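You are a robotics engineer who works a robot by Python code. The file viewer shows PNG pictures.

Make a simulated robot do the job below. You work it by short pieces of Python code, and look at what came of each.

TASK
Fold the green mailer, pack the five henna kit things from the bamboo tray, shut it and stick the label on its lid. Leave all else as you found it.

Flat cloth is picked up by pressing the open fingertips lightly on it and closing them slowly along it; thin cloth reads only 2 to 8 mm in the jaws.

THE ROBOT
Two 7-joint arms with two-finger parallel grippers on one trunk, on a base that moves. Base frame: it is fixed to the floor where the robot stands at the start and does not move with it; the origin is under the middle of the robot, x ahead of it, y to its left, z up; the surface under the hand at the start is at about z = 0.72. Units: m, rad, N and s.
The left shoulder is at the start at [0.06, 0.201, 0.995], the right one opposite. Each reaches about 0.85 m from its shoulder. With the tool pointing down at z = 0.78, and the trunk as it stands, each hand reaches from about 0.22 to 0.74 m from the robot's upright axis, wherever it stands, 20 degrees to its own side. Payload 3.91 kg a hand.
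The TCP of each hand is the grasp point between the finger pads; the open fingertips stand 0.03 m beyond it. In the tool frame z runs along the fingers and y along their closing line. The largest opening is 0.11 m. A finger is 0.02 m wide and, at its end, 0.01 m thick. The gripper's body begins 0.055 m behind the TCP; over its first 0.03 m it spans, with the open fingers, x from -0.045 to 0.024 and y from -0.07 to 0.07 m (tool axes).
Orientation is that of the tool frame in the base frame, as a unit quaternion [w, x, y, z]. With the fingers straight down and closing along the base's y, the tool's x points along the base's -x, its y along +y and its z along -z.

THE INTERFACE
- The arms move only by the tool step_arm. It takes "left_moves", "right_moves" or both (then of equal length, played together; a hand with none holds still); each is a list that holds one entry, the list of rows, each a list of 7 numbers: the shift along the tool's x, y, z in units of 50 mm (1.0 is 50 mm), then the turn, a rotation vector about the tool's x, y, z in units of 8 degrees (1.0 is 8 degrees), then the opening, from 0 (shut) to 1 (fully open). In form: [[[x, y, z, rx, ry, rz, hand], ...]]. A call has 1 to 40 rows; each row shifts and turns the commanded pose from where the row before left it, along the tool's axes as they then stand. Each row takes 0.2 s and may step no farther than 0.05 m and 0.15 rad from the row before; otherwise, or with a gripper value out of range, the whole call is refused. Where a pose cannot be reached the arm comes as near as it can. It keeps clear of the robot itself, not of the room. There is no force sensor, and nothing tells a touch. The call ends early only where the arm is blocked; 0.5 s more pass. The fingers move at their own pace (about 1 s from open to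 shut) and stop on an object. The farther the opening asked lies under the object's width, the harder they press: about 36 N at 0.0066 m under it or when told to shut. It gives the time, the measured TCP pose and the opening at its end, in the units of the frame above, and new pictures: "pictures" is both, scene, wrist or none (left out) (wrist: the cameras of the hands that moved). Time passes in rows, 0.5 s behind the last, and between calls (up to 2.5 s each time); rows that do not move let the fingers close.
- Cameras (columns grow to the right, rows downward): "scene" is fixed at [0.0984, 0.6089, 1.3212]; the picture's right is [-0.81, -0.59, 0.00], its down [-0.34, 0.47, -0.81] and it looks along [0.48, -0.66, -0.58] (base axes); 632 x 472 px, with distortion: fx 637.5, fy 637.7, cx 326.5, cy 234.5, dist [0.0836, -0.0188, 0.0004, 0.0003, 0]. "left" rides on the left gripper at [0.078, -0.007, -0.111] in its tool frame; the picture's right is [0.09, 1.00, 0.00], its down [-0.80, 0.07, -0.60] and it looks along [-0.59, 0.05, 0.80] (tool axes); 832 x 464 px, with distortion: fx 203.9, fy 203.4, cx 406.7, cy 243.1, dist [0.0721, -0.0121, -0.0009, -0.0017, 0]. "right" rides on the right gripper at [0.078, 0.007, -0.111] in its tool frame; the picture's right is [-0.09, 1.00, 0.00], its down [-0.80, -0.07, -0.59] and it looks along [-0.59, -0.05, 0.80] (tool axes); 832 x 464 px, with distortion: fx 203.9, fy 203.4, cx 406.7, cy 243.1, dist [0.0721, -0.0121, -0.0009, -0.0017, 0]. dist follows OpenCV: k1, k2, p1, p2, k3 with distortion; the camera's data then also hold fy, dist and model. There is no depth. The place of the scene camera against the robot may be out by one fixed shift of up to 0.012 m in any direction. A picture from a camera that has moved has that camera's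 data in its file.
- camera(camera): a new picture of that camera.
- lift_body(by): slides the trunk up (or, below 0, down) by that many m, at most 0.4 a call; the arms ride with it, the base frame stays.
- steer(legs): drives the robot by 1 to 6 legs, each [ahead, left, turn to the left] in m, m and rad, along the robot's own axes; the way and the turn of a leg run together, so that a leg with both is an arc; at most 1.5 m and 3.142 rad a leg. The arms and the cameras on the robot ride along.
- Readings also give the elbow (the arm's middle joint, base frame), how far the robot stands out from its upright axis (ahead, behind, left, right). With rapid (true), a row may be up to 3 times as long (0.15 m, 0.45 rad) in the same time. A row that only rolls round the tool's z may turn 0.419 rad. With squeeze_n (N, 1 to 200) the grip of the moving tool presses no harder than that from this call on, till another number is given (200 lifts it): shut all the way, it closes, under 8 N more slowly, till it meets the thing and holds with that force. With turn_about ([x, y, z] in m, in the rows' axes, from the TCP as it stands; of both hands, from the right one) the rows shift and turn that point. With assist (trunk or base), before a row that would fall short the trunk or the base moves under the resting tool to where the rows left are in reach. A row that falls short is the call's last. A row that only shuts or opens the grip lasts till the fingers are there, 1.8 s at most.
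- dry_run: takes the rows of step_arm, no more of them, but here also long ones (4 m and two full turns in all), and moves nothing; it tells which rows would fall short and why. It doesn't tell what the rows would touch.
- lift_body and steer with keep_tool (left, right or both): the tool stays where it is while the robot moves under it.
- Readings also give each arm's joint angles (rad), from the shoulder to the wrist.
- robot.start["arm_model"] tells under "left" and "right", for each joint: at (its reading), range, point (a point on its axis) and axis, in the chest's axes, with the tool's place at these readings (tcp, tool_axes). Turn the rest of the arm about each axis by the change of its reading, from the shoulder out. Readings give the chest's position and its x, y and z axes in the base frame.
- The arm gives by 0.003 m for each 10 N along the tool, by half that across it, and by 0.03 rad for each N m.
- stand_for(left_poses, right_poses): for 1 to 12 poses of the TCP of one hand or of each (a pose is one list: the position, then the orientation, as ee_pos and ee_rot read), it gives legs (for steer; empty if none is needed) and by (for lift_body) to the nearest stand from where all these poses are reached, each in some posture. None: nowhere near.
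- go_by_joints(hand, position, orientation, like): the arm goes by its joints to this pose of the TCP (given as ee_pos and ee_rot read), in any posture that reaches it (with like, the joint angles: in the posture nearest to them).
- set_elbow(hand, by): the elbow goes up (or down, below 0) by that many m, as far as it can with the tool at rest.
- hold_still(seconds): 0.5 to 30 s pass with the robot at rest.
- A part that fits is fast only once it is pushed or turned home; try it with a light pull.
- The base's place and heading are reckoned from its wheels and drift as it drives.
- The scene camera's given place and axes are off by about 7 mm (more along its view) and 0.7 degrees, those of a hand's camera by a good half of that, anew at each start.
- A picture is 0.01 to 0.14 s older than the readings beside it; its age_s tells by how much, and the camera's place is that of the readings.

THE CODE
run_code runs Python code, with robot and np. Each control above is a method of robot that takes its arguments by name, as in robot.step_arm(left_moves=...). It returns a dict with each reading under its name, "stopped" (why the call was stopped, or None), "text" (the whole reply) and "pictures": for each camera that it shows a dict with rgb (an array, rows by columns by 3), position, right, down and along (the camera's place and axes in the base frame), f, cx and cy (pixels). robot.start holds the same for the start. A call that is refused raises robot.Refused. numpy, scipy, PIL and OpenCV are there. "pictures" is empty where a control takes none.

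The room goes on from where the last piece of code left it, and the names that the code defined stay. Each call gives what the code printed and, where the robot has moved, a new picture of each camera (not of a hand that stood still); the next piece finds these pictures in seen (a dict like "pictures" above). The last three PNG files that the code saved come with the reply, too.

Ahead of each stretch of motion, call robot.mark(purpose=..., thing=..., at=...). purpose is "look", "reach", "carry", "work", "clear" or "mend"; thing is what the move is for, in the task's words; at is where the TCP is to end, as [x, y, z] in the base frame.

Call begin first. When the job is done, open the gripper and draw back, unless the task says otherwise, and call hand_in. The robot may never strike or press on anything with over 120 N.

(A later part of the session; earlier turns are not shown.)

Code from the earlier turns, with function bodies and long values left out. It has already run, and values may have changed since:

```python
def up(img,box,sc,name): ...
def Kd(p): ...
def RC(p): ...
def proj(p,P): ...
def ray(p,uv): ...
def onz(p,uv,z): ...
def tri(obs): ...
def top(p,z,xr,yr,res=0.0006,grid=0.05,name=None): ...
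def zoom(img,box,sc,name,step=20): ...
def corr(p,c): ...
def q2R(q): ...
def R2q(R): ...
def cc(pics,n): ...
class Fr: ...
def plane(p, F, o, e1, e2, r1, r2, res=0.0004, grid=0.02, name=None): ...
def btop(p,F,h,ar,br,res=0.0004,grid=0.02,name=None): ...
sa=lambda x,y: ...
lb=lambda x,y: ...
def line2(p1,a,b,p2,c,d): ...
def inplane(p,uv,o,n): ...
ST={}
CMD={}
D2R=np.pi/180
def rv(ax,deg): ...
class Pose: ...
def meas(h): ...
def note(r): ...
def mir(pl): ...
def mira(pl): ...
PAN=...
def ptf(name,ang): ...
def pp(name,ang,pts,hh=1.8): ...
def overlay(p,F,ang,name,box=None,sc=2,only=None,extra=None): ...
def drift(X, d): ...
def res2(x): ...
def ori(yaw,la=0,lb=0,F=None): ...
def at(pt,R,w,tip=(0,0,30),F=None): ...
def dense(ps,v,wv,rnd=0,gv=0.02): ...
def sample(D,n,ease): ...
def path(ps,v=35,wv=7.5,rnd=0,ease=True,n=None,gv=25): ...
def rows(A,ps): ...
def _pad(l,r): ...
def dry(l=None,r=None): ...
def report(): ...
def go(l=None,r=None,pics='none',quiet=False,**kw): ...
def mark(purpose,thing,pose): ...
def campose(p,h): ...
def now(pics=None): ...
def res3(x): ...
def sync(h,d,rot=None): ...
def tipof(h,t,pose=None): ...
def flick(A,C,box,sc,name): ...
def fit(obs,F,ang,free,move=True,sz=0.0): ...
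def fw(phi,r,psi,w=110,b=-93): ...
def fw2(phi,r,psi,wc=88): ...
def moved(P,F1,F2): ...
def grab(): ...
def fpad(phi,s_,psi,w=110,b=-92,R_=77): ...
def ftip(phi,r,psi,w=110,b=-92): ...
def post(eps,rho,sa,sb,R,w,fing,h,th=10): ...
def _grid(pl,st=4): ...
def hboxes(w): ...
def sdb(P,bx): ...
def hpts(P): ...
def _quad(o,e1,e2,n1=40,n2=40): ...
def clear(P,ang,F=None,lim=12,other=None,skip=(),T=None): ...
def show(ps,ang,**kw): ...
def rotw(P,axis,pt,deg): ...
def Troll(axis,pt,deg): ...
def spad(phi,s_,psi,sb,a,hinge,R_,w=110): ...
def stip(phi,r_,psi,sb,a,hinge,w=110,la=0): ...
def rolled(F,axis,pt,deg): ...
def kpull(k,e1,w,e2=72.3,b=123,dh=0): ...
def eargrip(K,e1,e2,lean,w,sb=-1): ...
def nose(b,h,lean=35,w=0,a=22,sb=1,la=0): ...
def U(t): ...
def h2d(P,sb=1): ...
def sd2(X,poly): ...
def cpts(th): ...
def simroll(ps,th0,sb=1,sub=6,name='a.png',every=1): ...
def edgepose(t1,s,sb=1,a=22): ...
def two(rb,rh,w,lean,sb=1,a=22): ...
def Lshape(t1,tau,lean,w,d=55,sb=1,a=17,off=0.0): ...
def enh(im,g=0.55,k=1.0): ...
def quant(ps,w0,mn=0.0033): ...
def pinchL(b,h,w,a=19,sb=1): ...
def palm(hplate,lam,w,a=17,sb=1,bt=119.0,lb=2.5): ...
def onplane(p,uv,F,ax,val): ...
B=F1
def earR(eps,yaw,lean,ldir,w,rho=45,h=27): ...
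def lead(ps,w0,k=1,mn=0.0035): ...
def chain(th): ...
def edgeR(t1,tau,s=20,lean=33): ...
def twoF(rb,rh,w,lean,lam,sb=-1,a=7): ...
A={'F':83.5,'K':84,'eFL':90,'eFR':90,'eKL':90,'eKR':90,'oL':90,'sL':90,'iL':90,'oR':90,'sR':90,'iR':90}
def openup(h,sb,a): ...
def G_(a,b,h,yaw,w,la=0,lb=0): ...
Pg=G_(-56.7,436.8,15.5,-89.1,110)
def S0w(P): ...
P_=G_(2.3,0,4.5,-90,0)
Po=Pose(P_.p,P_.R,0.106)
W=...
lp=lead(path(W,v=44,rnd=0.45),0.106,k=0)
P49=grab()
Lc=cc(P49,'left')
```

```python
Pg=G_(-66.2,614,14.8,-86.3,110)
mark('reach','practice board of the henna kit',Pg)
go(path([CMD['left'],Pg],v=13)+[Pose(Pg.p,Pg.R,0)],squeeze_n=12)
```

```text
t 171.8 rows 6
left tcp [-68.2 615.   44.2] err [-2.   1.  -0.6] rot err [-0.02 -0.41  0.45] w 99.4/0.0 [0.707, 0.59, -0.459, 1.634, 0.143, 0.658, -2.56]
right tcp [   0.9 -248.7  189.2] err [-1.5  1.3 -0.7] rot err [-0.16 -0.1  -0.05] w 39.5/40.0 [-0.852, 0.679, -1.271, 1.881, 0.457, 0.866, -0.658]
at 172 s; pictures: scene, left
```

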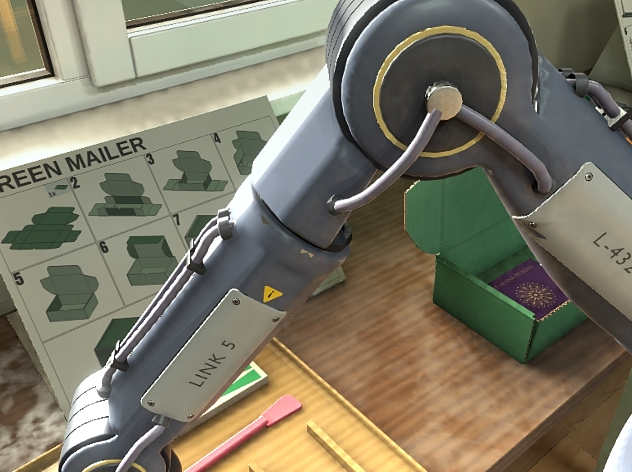

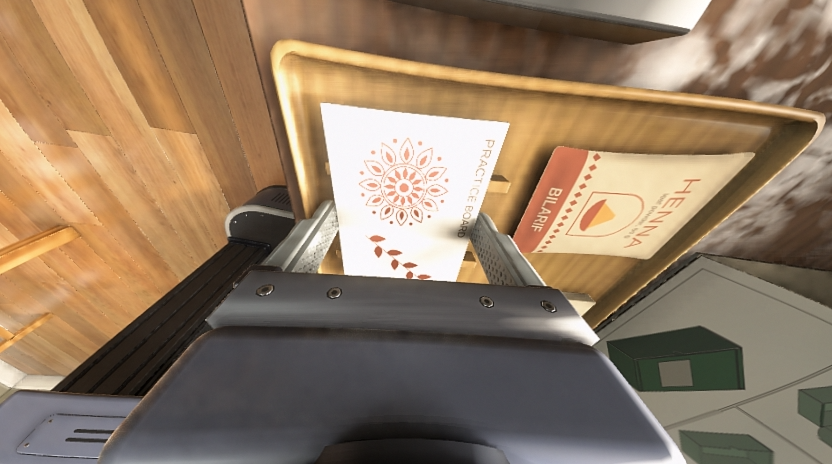

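```python
W=[CMD['left'],G_(-65,606,75,-86.5,0),G_(-45,380,108,-88,0),G_(-17,140,114,-90,0),G_(-1,8,112,-90,0),G_(2,0,70,-90,0)]
lp=path(W+[G_(2.3,0,24,-90,0)],v=38,rnd=0.4); lp+=[G_(2.3,0,14,-90,0),G_(2.3,0,7,-90,0)]
for P in lp[8:]:
    Q=Pose(P.p,P.R,0.1); c=clear(Q,A,lim=10,other=CMD['right'])
    if c: print(np.round(B.l(P.p)*1000),c)
mark('carry','practice board of the henna kit',lp[-1])
go(lp)
```

```text
[ 2.  0. 37.] base/tip+ 6.3; table 5.5
t 177.8 rows 24
left tcp [ 3.9 -0.6 36. ] err [ 1.6 -0.6 -1. ] rot err [ 0.18 -0.14  0.23] w 99.4/0.0 [-0.721, 1.028, -0.295, 1.758, -0.093, 0.557, -0.845]
right tcp [   2.3 -249.7  188.2] err [-0.1  0.3 -1.7] rot err [-0.03 -0.2  -0.04] w 39.5/40.0 [-0.852, 0.679, -1.269, 1.885, 0.459, 0.864, -0.66]
at 178 s; pictures: scene, left
```

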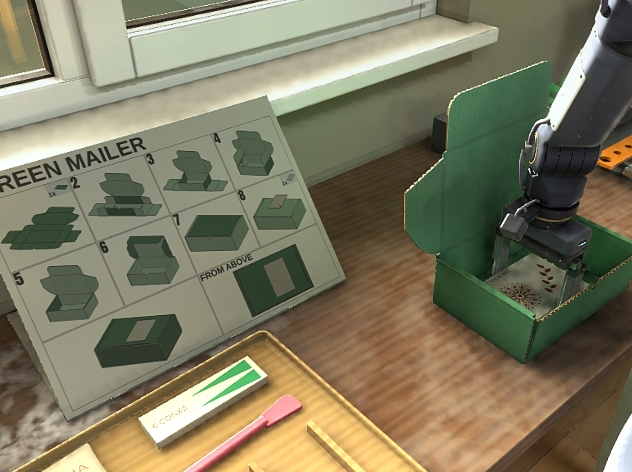

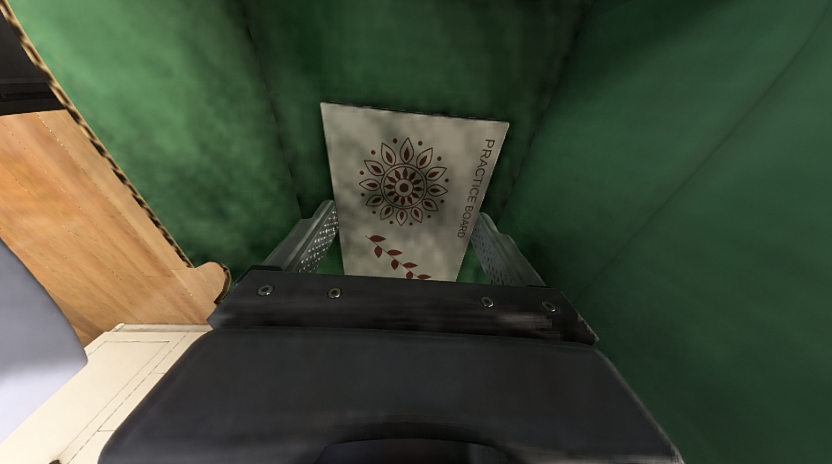

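```python
P_=CMD['left']; Po=Pose(P_.p,P_.R,0.107)
mark('clear','practice board of the henna kit',G_(0,5,100,-90,107))
go([Po],quiet=True)
W=[Po,G_(1.5,0,70,-90,107),G_(-4,25,104,-90,100),G_(-14,150,104,-90,70),G_(10,260,98,-89.5,62),G_(100,440,70,-89,62),G_(113,473.3,42,-88.9,62)]
lp=lead(path(W,v=44,rnd=0.45),0.107,k=0)
for P in lp:
    c=clear(P,A,lim=14)
    if c: print(np.round(B.l(P.p)*1000),c)
mark('reach','box of cones of the henna kit',G_(113,473.3,9,-88.9,62))
dry(lp); go(lp)
P50=grab(); Lc=cc(P50,'left')
plane(Lc,B,(0,0,0.0145),(1,0,0),(0,1,0),(0.0,0.2),(0.37,0.62),res=0.0002,grid=0.01,name='a.png');
```

```text
[ 2.  0. 55.] K/fin+ 12.3
dry(15 rows): every row is in reach
t 182.7 rows 15
left tcp [110.7 470.6  70.4] err [-2.3 -2.7 -1.6] rot err [ 0.18 -0.14  0.28] w 61.7/62.0 [0.312, 0.724, -0.349, 1.442, -0.094, 0.812, -1.946]
right tcp [   1.5 -248.9  188.6] err [-0.9  1.1 -1.3] rot err [-0.03 -0.2  -0.04] w 39.5/40.0 [-0.853, 0.679, -1.271, 1.883, 0.457, 0.866, -0.658]
at 183 s; pictures: scene, left, a.png
```

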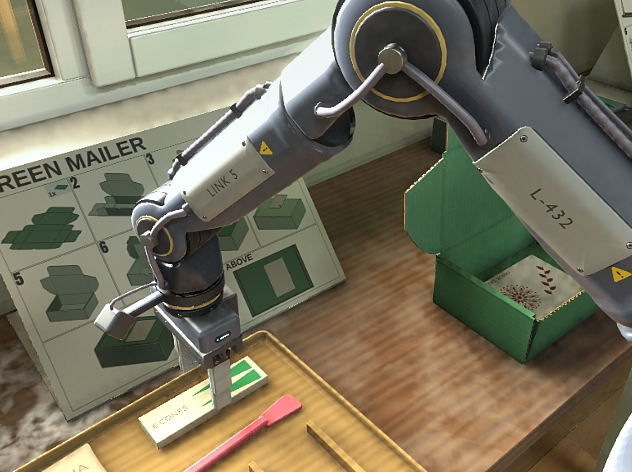

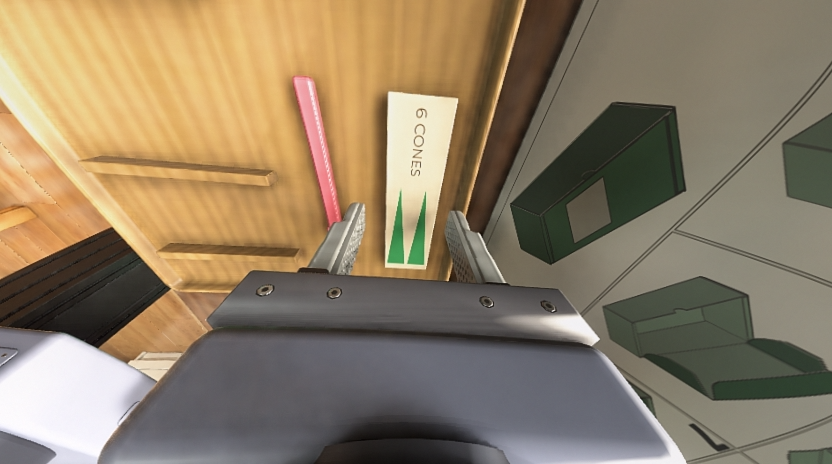

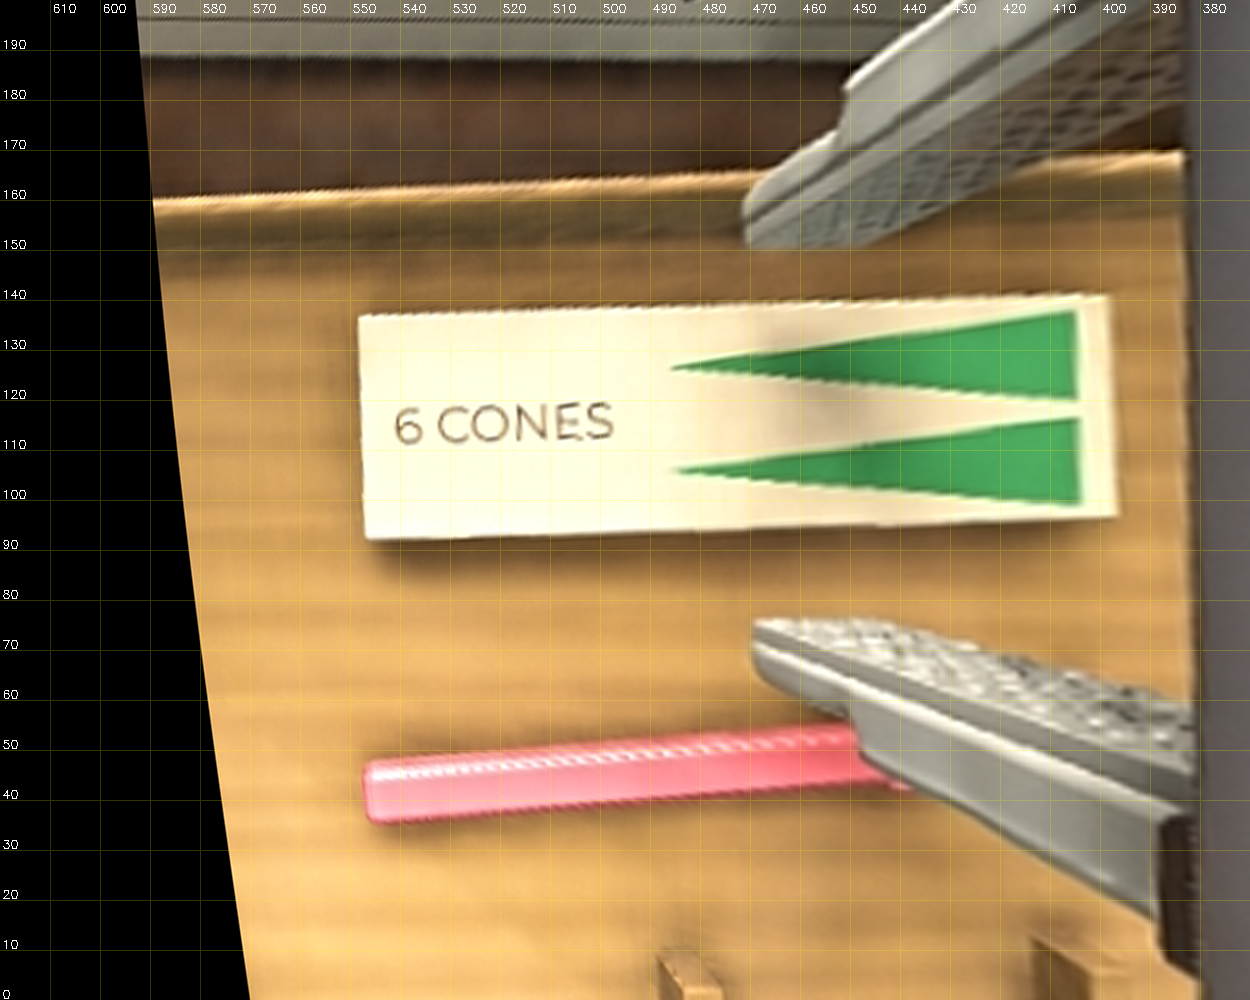

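```python
sync('left',(-2,-2,-1.3))
Pg=G_(113.3,473,9.3,-88.3,62); Pc=G_(114.5,473,9.3,-88.3,0)
go(path([CMD['left'],Pg],v=13)+[Pose(Pg.p,Pg.R,0)],squeeze_n=14)
```

```text
t 186.0 rows 6
left tcp [114.1 475.9  40. ] err [0.8 2.9 0.7] rot err [ 0.02 -0.16  0.25] w 43.7/0.0 [0.351, 0.792, -0.332, 1.412, -0.082, 0.77, -1.95]
right tcp [   1.4 -248.8  188.6] err [-0.9  1.2 -1.3] rot err [-0.03 -0.2  -0.04] w 39.5/40.0 [-0.853, 0.679, -1.271, 1.883, 0.457, 0.866, -0.658]
at 186 s; pictures: scene, left
```

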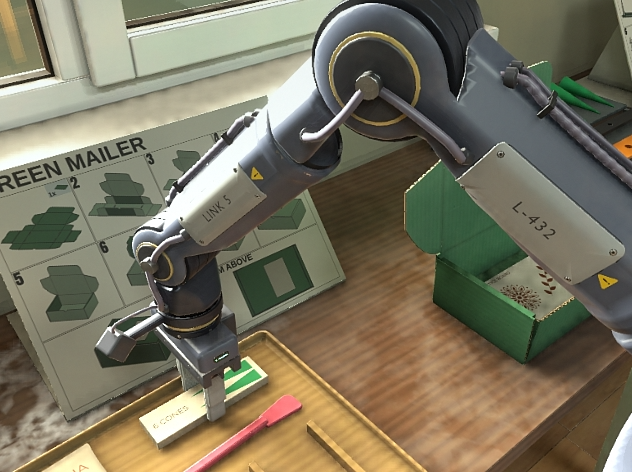

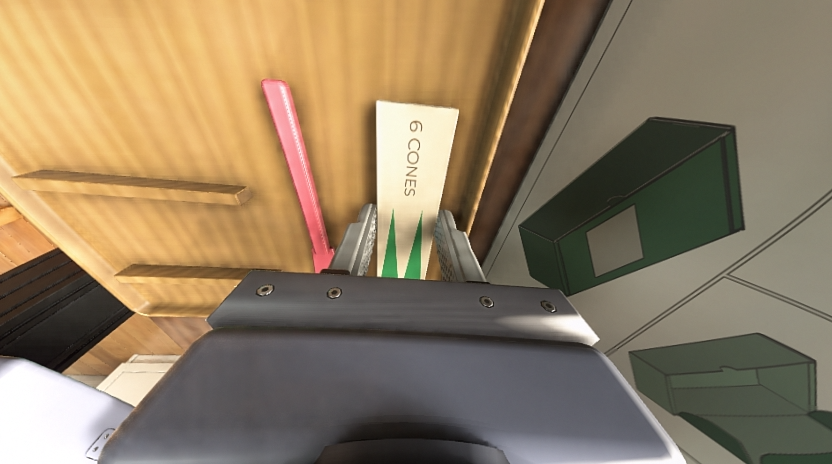

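```python
sync('left',(0.5,1.5,0.5))
W=[CMD['left'],G_(108,465,65,-88.5,0),G_(20,330,106,-89,0),G_(-12,170,112,-90,0),G_(0,8,110,-90,0),G_(10,0,70,-90,0,la=-2)]
lp=path(W+[G_(12,0,30,-90,0,la=-3)],v=38,rnd=0.4); lp+=[G_(12,0,20,-90,0,la=-3),G_(12,0,15,-90,0,la=-3)]
for P in lp:
    Q=Pose(P.p,P.R,0.044); c=clear(Q,A,lim=14,other=CMD['right'])
    if c: print(np.round(B.l(P.p)*1000),c)
mark('carry','box of cones of the henna kit',lp[-1])
go(lp)
```

```text
[112. 472.  55.] tray/tip+ -1.2
[10. -0. 60.] lid/body 12.6
[10. -0. 50.] lid/body 11.6
[10. -0. 45.] base/tip- 12.7; lid/body 11.0; table 11.8
t 190.2 rows 20
left tcp [13.2 -0.1 48.6] err [ 2.7 -0.1  3.6] rot err [ 0.01 -0.35  0.39] w 43.7/0.0 [-0.728, 0.997, -0.29, 1.761, -0.178, 0.55, -0.77]
right tcp [   1.2 -249.8  188.8] err [-1.2  0.2 -1.1] rot err [-0.15 -0.22 -0.05] w 39.5/40.0 [-0.853, 0.679, -1.271, 1.883, 0.457, 0.866, -0.66]
at 190 s; pictures: scene, left
```

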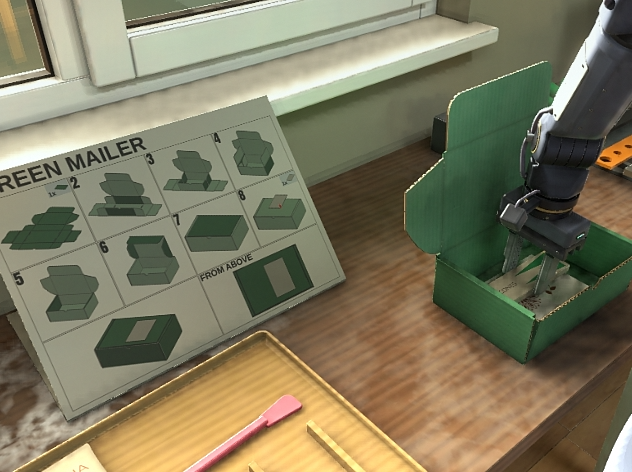

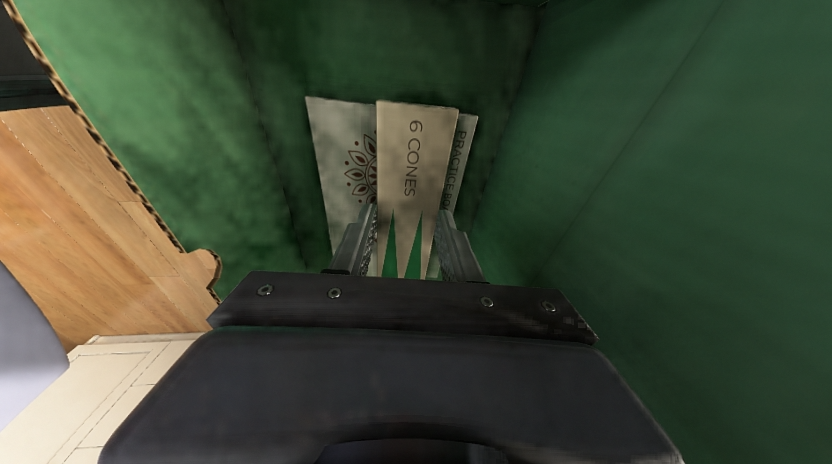

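```python
P_=CMD['left'].sh((0,0,1.5)); Po=Pose(P_.p,P_.R,0.058)
mark('clear','box of cones of the henna kit',G_(0,5,100,-90,58))
go([Po,Po],quiet=True)
W=[Po,G_(7,0,70,-90,58,la=-2),G_(-4,25,104,-90,56),G_(-14,150,104,-89,44),G_(0,260,98,-88,38),G_(42,440,66,-86,38),G_(46,470,36,-85.8,38)]
lp=lead(path(W,v=44,rnd=0.45),0.058,k=0)
for P in lp:
    c=clear(P,A,lim=10)
    if c: print(np.round(B.l(P.p)*1000),c)
mark('reach','spatula of the henna kit',G_(46,470,8.5,-85.8,38))
go(lp)
P51=grab(); Lc=cc(P51,'left')
plane(Lc,B,(0,0,0.010),(1,0,0),(0,1,0),(-0.02,0.12),(0.37,0.58),res=0.0002,grid=0.01,name='a.png');
```

```text
t 195.8 rows 15
left tcp [ 46.7 471.   65.9] err [ 0.7  1.  -0.1] rot err [ 0.03 -0.16  0.43] w 37.7/38.0 [0.346, 0.604, -0.354, 1.686, -0.134, 0.672, -1.916]
right tcp [   2.3 -249.1  188.1] err [-0.1  0.9 -1.8] rot err [-0.03 -0.2  -0.04] w 39.5/40.0 [-0.852, 0.679, -1.269, 1.883, 0.459, 0.864, -0.66]
at 196 s; pictures: scene, left, a.png
```

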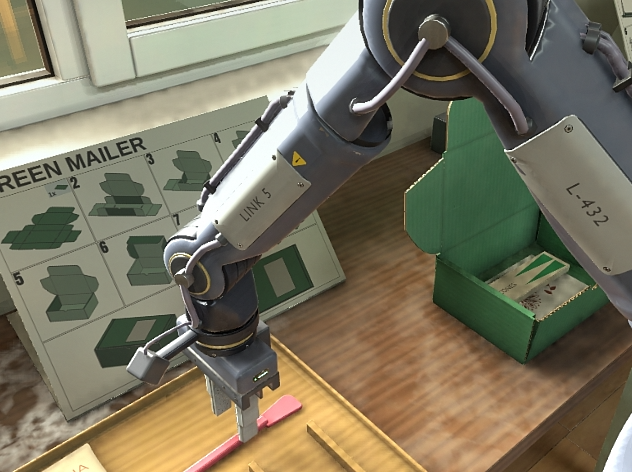

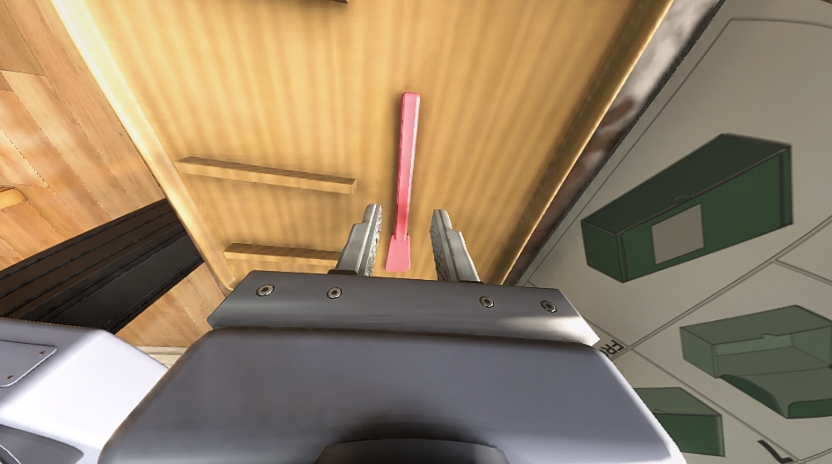

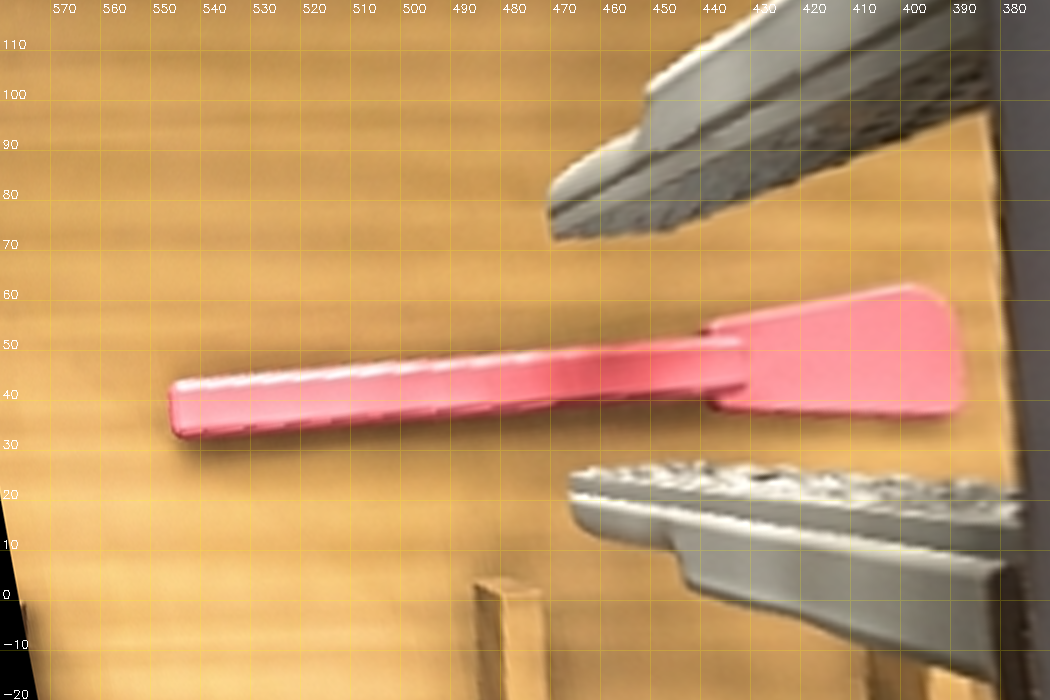

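```python
Pg=G_(43.3,468,7.3,-85.3,38)
go(path([CMD['left'],Pg],v=12)+[Pose(Pg.p,Pg.R,0)],squeeze_n=14)
```

```text
t 199.1 rows 6
left tcp [ 43.7 469.5  38.2] err [0.4 1.5 0.9] rot err [ 0.09 -0.07  0.51] w 11.1/0.0 [0.358, 0.668, -0.365, 1.693, -0.105, 0.604, -1.929]
right tcp [   2.3 -249.1  188.1] err [-0.1  0.9 -1.8] rot err [-0.03 -0.2  -0.04] w 39.5/40.0 [-0.85, 0.681, -1.269, 1.885, 0.459, 0.864, -0.66]
at 199 s; pictures: scene, left
```

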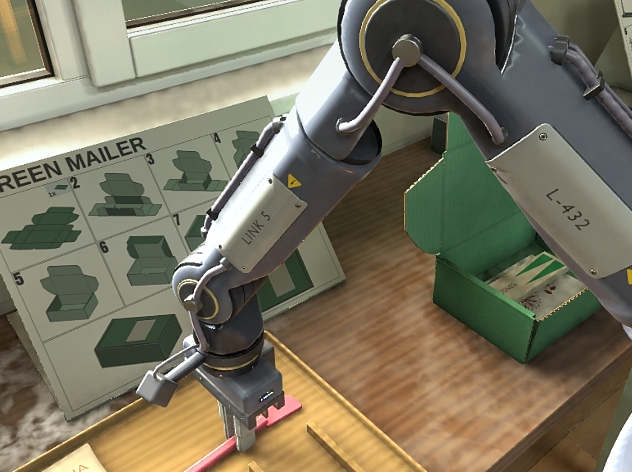

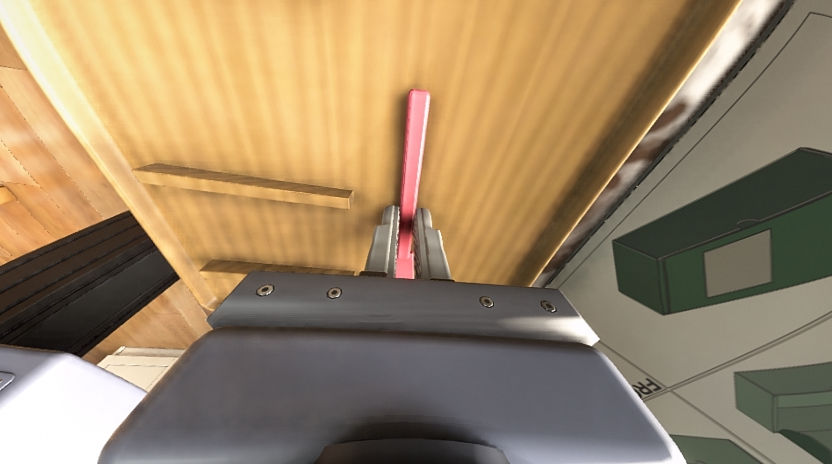

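```python
W=[CMD['left'],G_(40,460,65,-85.5,0),G_(-5,320,106,-87.5,0),G_(-25,170,110,-89.5,0),G_(-35,8,108,-90,0),G_(-36,0,70,-90,0)]
lp=path(W+[G_(-36,0,30,-90,0)],v=38,rnd=0.4); lp+=[G_(-36,0,20,-90,0),G_(-36,0,14.5,-90,0)]
for P in lp:
    Q=Pose(P.p,P.R,0.011); c=clear(Q,A,lim=14,other=CMD['right'])
    if c: print(np.round(B.l(P.p)*1000),c)
mark('carry','spatula of the henna kit',lp[-1])
go(lp)
```

```text
[ 42. 466.  52.] tray/tip- -4.2
[-36.  -0.  44.] base/tip+ 13.7; table 13.0
t 204.1 rows 20
left tcp [-31.4  -0.3  45.1] err [ 4.6 -0.3  0.6] rot err [ 0.13 -0.39  0.48] w 11.1/0.0 [-0.757, 0.97, -0.251, 1.868, -0.178, 0.52, -0.709]
right tcp [   1.3 -250.2  188.8] err [-1.1 -0.2 -1.1] rot err [-0.03 -0.2  -0.04] w 39.5/40.0 [-0.853, 0.679, -1.271, 1.883, 0.457, 0.866, -0.658]
at 204 s; pictures: scene, left
```

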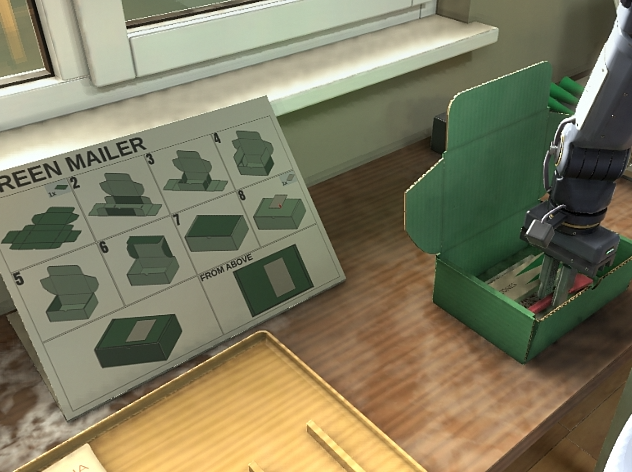

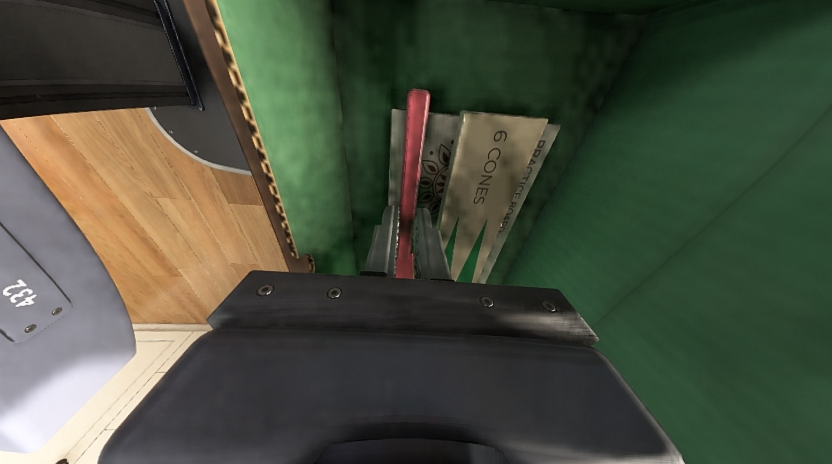

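```python
P_=CMD['left']; Po=Pose(P_.p,P_.R,0.019)
mark('clear','spatula of the henna kit',G_(-33,5,100,-90,19))
go([Po,Po],quiet=True)
W=[Po,G_(-36,0,70,-90,19),G_(-34,25,104,-87,24),G_(-28,160,106,-66,45),G_(0,300,104,-42,70),G_(72,600,72,2,92),G_(80,640,44,4.8,92)]
lp=lead(path(W,v=46,wv=8.2,rnd=0.45),0.019,k=0)
for P in lp:
    c=clear(P,A,lim=12)
    if c: print(np.round(B.l(P.p)*1000),c)
mark('reach','henna powder pouch',G_(80,640,8.5,4.8,92))
dry(lp); go(lp)
P52=grab(); Lc=cc(P52,'left')
plane(Lc,B,(0,0,0.010),(1,0,0),(0,1,0),(-0.02,0.18),(0.55,0.75),res=0.0002,grid=0.01,name='a.png');
```

```text
dry(18 rows): every row is in reach
t 209.8 rows 18
left tcp [ 78.1 640.4  73.6] err [-1.9  0.4 -0.4] rot err [-0.19 -0.26  0.36] w 91.6/92.0 [0.539, 0.862, -0.613, 1.058, 0.284, 1.042, -0.822]
right tcp [   3.3 -248.6  189.1] err [ 0.9  1.4 -0.8] rot err [-0.16 -0.1  -0.05] w 39.5/40.0 [-0.852, 0.679, -1.271, 1.883, 0.457, 0.866, -0.66]
at 210 s; pictures: scene, left, a.png
```

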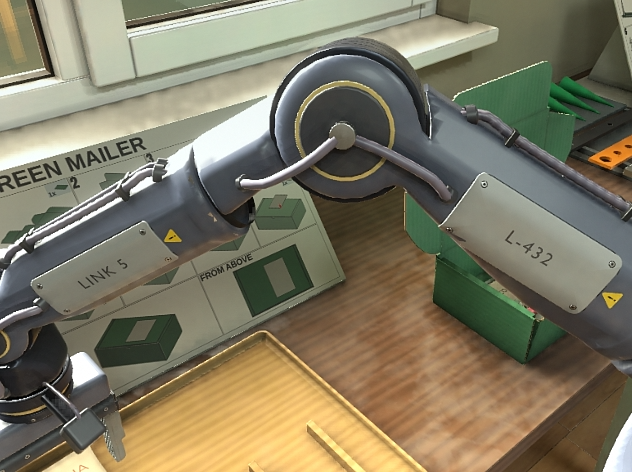

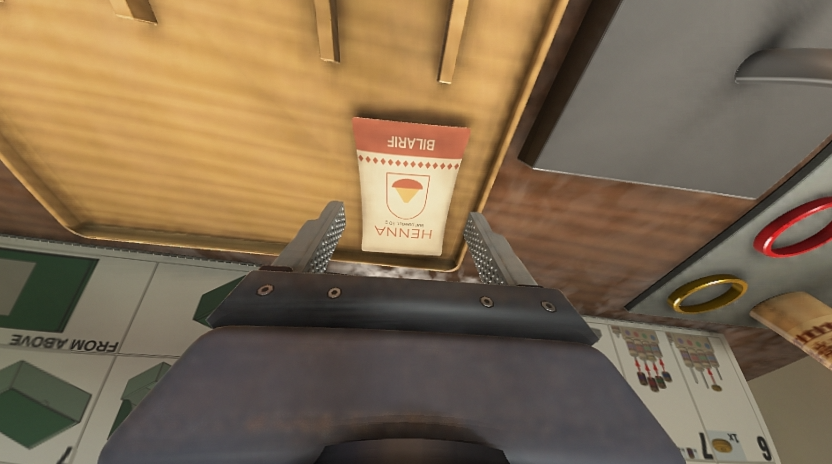

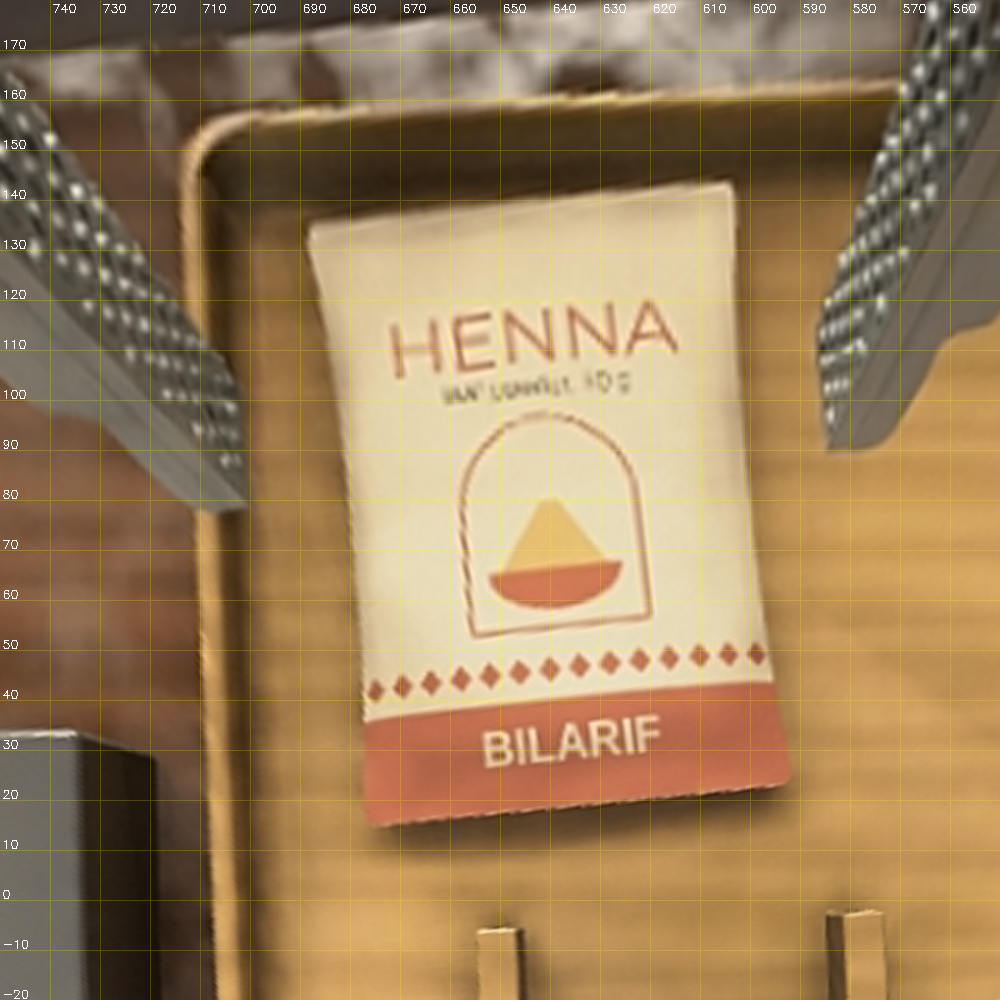

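```python
Pg=G_(80.5,639.3,8.5,5.0,95.5)
lp=[Pose(p.p,p.R,0.0955) for p in path([CMD['left'],Pg],v=13)]
go(lp+[Pose(Pg.p,Pg.R,0)],squeeze_n=12)
```

```text
t 213.7 rows 6
left tcp [ 81.  639.9  40.3] err [0.5 0.6 1.8] rot err [-0.09 -0.13  0.16] w 74.8/0.0 [0.565, 0.923, -0.59, 1.045, 0.295, 0.988, -0.824]
right tcp [   3.3 -248.6  189.1] err [ 0.9  1.4 -0.8] rot err [-0.16 -0.1  -0.05] w 39.5/40.0 [-0.852, 0.679, -1.271, 1.883, 0.457, 0.866, -0.66]
at 214 s; pictures: scene, left
```

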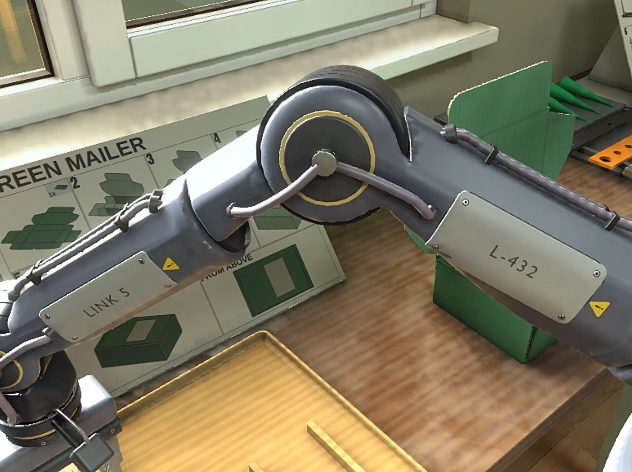

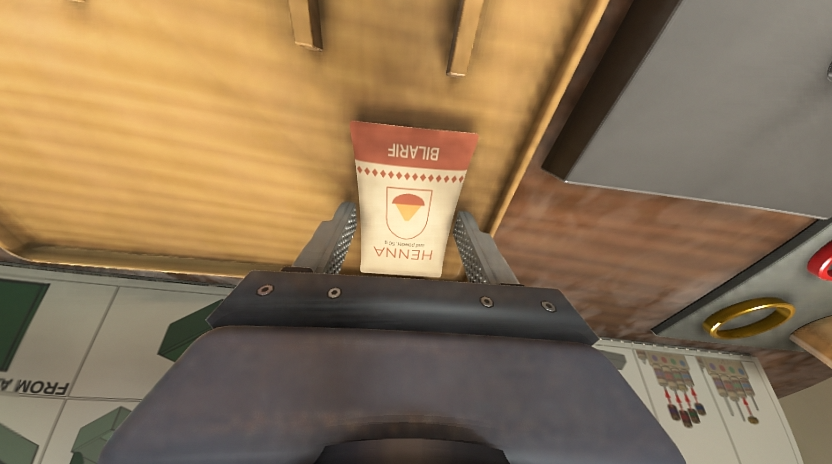

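```python
W=[CMD['left'],G_(78,632,55,4,0),G_(30,430,100,-35,0),G_(-14,200,116,-78,0),G_(-8,70,116,-90,0),G_(-3,4,108,-90,0),G_(-2,0,70,-90,0)]
lp=path(W+[G_(-2,0,42,-90,0)],v=38,wv=7.5,rnd=0.4); lp+=[G_(-2,0,34,-90,0),G_(-2,0,28.5,-90,0)]
for P in lp:
    Q=Pose(P.p,P.R,0.075); c=clear(Q,A,lim=14,other=CMD['right'])
    if c: print(np.round(B.l(P.p)*1000),c)
mark('carry','henna powder pouch',lp[-1])
go(lp[:2])
if ST['left_width']>0.06: go(lp[2:])
```

```text
[ 80. 637.  53.] tray/tip+ -2.7
t 214.6 rows 2
left tcp [ 76.  625.6  84. ] err [-0.4  0.4  1.7] rot err [-0.08 -0.24  0.21] w 72.6/0.0 [0.485, 0.82, -0.639, 1.131, 0.279, 1.025, -0.852]
right tcp [   3.3 -248.7  189.1] err [ 0.9  1.3 -0.8] rot err [-0.16 -0.1  -0.05] w 39.5/40.0 [-0.853, 0.679, -1.272, 1.883, 0.457, 0.867, -0.658]
t 220.0 rows 22
left tcp [ 0.1  1.2 60. ] err [2.1 1.2 1.5] rot err [ 0.43 -0.19 -0.09] w 71.7/0.0 [-0.703, 0.956, -0.241, 1.773, -0.19, 0.614, -0.763]
right tcp [   1.3 -250.7  188.3] err [-1.1 -0.7 -1.6] rot err [-0.03 -0.2  -0.04] w 39.5/40.0 [-0.852, 0.679, -1.269, 1.885, 0.459, 0.864, -0.66]
at 220 s; pictures: scene, left
```

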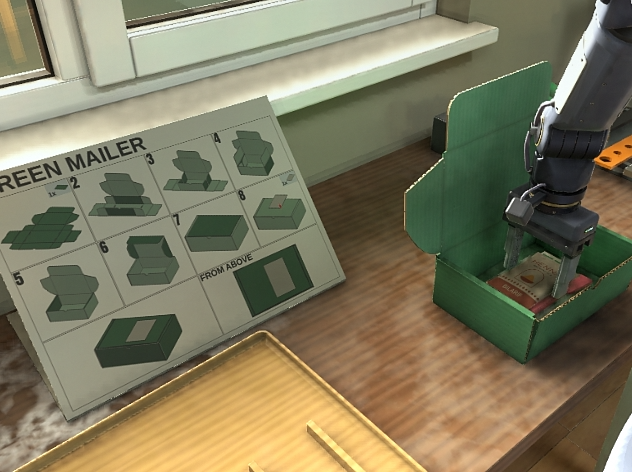

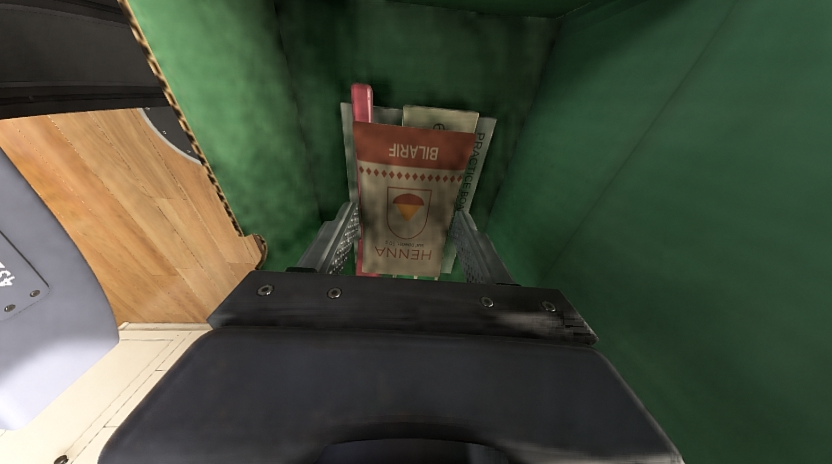

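```python
P53=grab(); S=cc(P53,'scene'); Rc=cc(P53,'right')
overlay(S,B,A,'s.png',box=(390,40,632,380),sc=3.5)
overlay(dict(Rc,rgb=enh(Rc['rgb'],0.7,1.2)),B,A,'r.png',box=(440,0,832,464),sc=2.6)
def lf(K,lid):
    k=K*D2R; t=(K+lid)*D2R
    return np.array([78+77.5*np.cos(k),0,0.6+77.5*np.sin(k)]),np.array([np.cos(t),0,np.sin(t)]),np.array([np.sin(t),0,-np.cos(t)])
def Rtc(t,y):
    z=-t/np.linalg.norm(t); y=y-z*(y@z); y/=np.linalg.norm(y); return B.R@np.c_[np.cross(y,z),y,z]
TIP=31.5
def tuckgrip(g,w,K=84,lid=0,out=0,lam=15,dep=33,bt=-82):
    o,s,n=lf(K,lid); f=s*np.cos(g*D2R)-n*np.sin(g*D2R); m=s*np.sin(g*D2R)+n*np.cos(g*D2R)
    t=np.array([0,-1,0])*np.cos(lam*D2R)+f*np.sin(lam*D2R)
    return at(o+151*s+dep*f+np.array([0,bt,0])+out*t,Rtc(t,-m),w,tip=(0,0,TIP))
def fdir(e,sb,n): 
    u=np.array([0,sb,0.]); return u*np.cos(e*D2R)-n*np.sin(e*D2R),u*np.sin(e*D2R)+n*np.cos(e*D2R)
def flapgrip(e,w,sb,K=84,lid=0,out=0,lam=38,s_=100,d=44,eh=None):
    o,s,n=lf(K,lid); f,m=fdir(e,sb,n); fh,mh=fdir(e if eh is None else eh,sb,n); t=fh*np.cos(lam*D2R)+s*np.sin(lam*D2R)
    return at(o+s_*s+np.array([0,sb*110.3,0])+d*f+out*t,Rtc(t,sb*mh),w,tip=(0,0,TIP))
def flapL(e,w,sb,K=84,lid=0,lam=38,eta=25,s_=105,d=45,off=0):
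    "front finger's tip on the dust flap's outer face, the other behind the lid"
    o,s,n=lf(K,lid); f,m=fdir(e,sb,n); fh,mh=fdir(-eta,sb,n); t=fh*np.cos(lam*D2R)+s*np.sin(lam*D2R); R=Rtc(t,sb*mh); Rl=B.R.T@R
    cs=np.array([Rl@np.array([x,-sb*y,TIP]) for x in(-9,9) for y in(w/2,w/2+9)]); c0=cs.mean(0); k=((cs-c0)@m).min()
    c=o+s_*s+np.array([0,sb*110.3,0])+d*f+m*(1.25+off-k); P=Pose(B.w((c-c0)/1000),R,w/1000)
    cb=np.array([c-c0+Rl@np.array([x,sb*w/2,TIP]) for x in(-9,9)])-o; j=np.argmin(cb@n)
    P.gap=(round(float(cb[j]@n-1.25),1),round(float(sb*cb[j][1]),1),round(float(cb[j]@s),1)); return P
for g in (0,30,60,102): print('tuck',g,np.round(B.l(tuckgrip(g,2).p)*1000),clear(tuckgrip(g,2.5),dict(A,tuck=g),skip=('tuck',),lim=20))
for e in (0,40,75):
    for sb in(1,-1): print('flap',e,sb,np.round(B.l(flapgrip(e,2,sb).p)*1000),clear(flapgrip(e,2.5,sb),dict(A,tuck=52,dL=e,dR=e),skip=('dL','dR'),lim=20))
for e,lid,lam in ((38,0,38),(65,0,38),(93,0,38),(93,30,28),(93,58,15)):
    P=flapL(e,54,1,lid=lid,lam=lam); print('L',e,lid,np.round(B.l(P.p)*1000),P.gap,clear(P,dict(A,tuck=52,dL=e,dR=e,lid=lid),lim=15))
```

```text
tuck 0 [ 106. -112.  269.] 
tuck 30 [  85. -112.  265.] 
tuck 60 [  69. -112.  252.] 
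tuck 102 [  61. -112.  224.] dR/body 13.9
flap 0 1 [ 99. 179. 196.] 
flap 0 -1 [  99. -179.  196.] 
flap 40 1 [ 55. 163. 201.] 
flap 40 -1 [  55. -163.  201.] 
flap 75 1 [ 32. 128. 203.] 
flap 75 -1 [  32. -128.  203.] 
L 38 0 [117. 160. 200.] (28.2, 121.1, 112.1) dL/tip- 2.3
L 65 0 [100. 145. 201.] (11.5, 105.7, 112.1) lid/tip+ 13.4; dL/tip- 2.6
L 93 0 [ 93. 125. 202.] (4.1, 86.4, 112.1) lid/tip+ 6.1; dL/tip- 2.6
L 93 30 [ 33. 127. 185.] (4.7, 86.5, 112.9) lid/tip+ 6.7; dL/tip- 2.8
L 93 58 [ -5. 128. 144.] (5.6, 86.5, 113.7) lid/tip+ 7.4; dL/tip- 2.9
at 220 s; pictures: s.png, r.png
```

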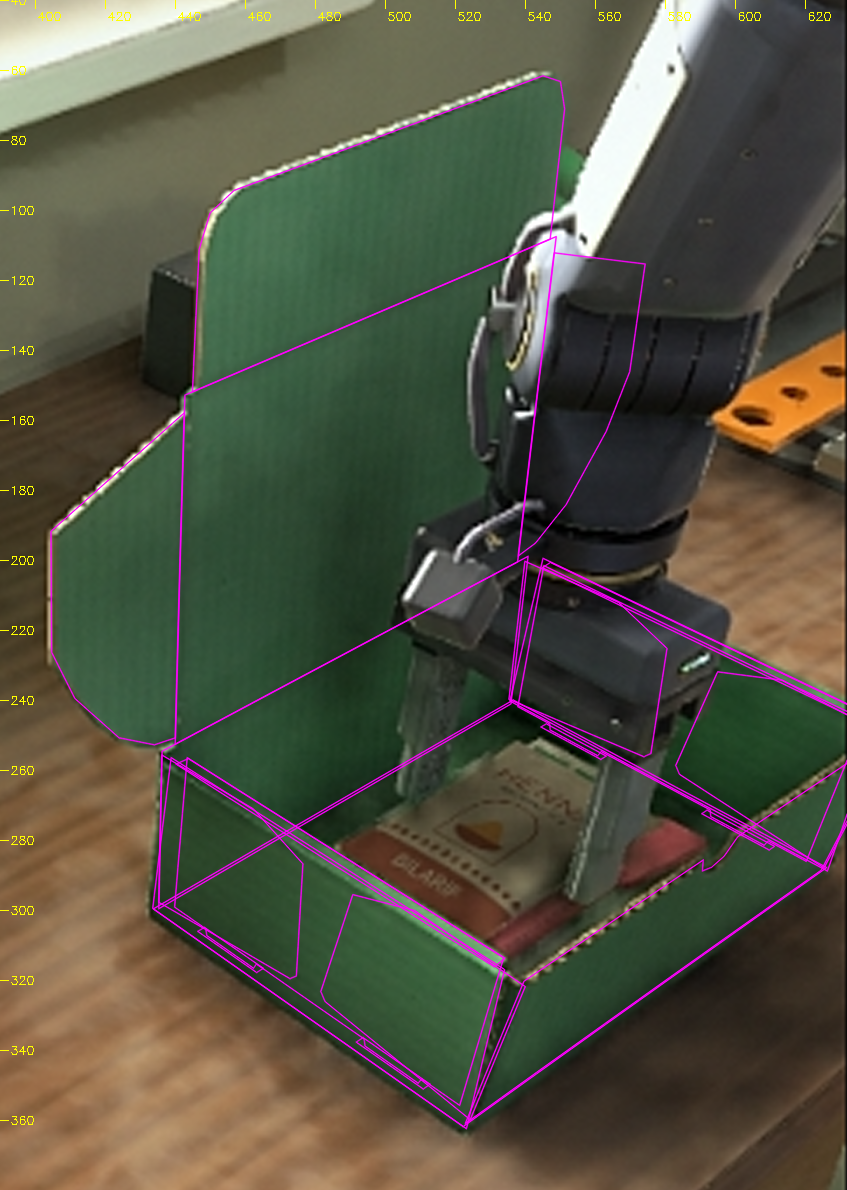

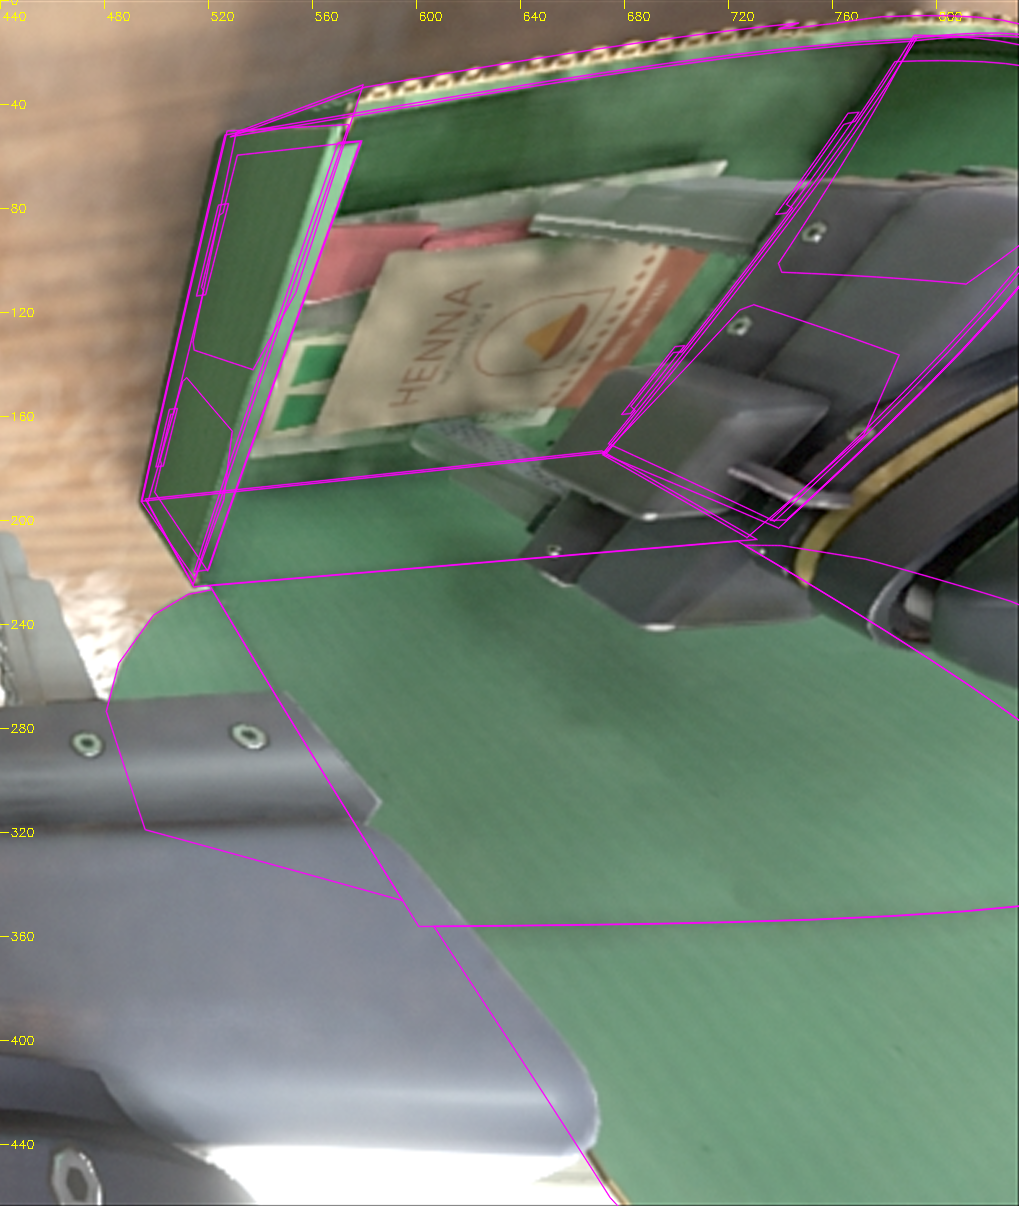

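```python
def dryW(l=None,r=None):
    kw={}
    if l and r:
        n=max(len(l),len(r)); l=l+[l[-1]]*(n-len(l)); r=r+[r[-1]]*(n-len(r))
    if l: kw['left_moves']=[rows(CMD['left'],l)]
    if r: kw['right_moves']=[rows(CMD['right'],r)]
    print(robot.dry_run(**kw)['text'])
def side(sb):
    return [flapgrip(0,30,sb,out=50),flapgrip(0,0,sb),flapgrip(40,0,sb),flapgrip(75,0,sb),flapgrip(38,0,sb),flapgrip(38,20,sb,out=45),flapL(38,54,sb,off=10),flapL(65,54,sb),flapL(93,50,sb),flapL(93,50,sb,lid=30,lam=28),flapL(93,50,sb,lid=58,lam=15)]
Rseq=[tuckgrip(0,30,out=45),tuckgrip(0,0),tuckgrip(50,0),tuckgrip(102,0),tuckgrip(55,0),tuckgrip(55,20,out=45)]+side(-1)
Lseq=[G_(-2,0,105,-90,96),G_(-5,170,140,-90,50),G_(40,230,170,-90,30,lb=30)]+[side(1)[0]]*3+side(1)
dryW(None,Rseq); dryW(Lseq); dryW(Lseq,Rseq)
for P in side(1): print(np.round(B.l(P.p)*1000),clear(P,dict(A,tuck=52),skip=tuple(PAN),lim=40))
for P in Rseq: print(np.round(B.l(P.p)*1000),clear(P,dict(A,tuck=52),skip=tuple(PAN),lim=40))
```

```text
every row is in reach
every row is in reach
every row is in reach
[102. 219. 227.] 
[ 99. 179. 196.] 
[ 55. 163. 201.] 
[ 32. 128. 203.] 
[ 56. 165. 201.] 
[ 38. 192. 231.] 
[125. 166. 199.] 
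[100. 145. 201.] 
[ 91. 126. 202.] 
[ 31. 128. 184.] 
[ -7. 128. 143.] 
[ 107. -156.  280.] 
[ 106. -112.  269.] 
[  73. -112.  257.] 
[  61. -112.  224.] 
[  71. -112.  255.] 
[  62. -156.  262.] 
[ 102. -219.  227.] 
[  99. -179.  196.] 
[  55. -163.  201.] 
[  32. -128.  203.] 
[  56. -165.  201.] 
[  38. -192.  231.] 
[ 125. -166.  199.] 
[ 100. -145.  201.] 
[  91. -126.  202.] 
[  31. -128.  184.] 
[  -7. -128.  143.]
at 220 s; pictures: scene
```

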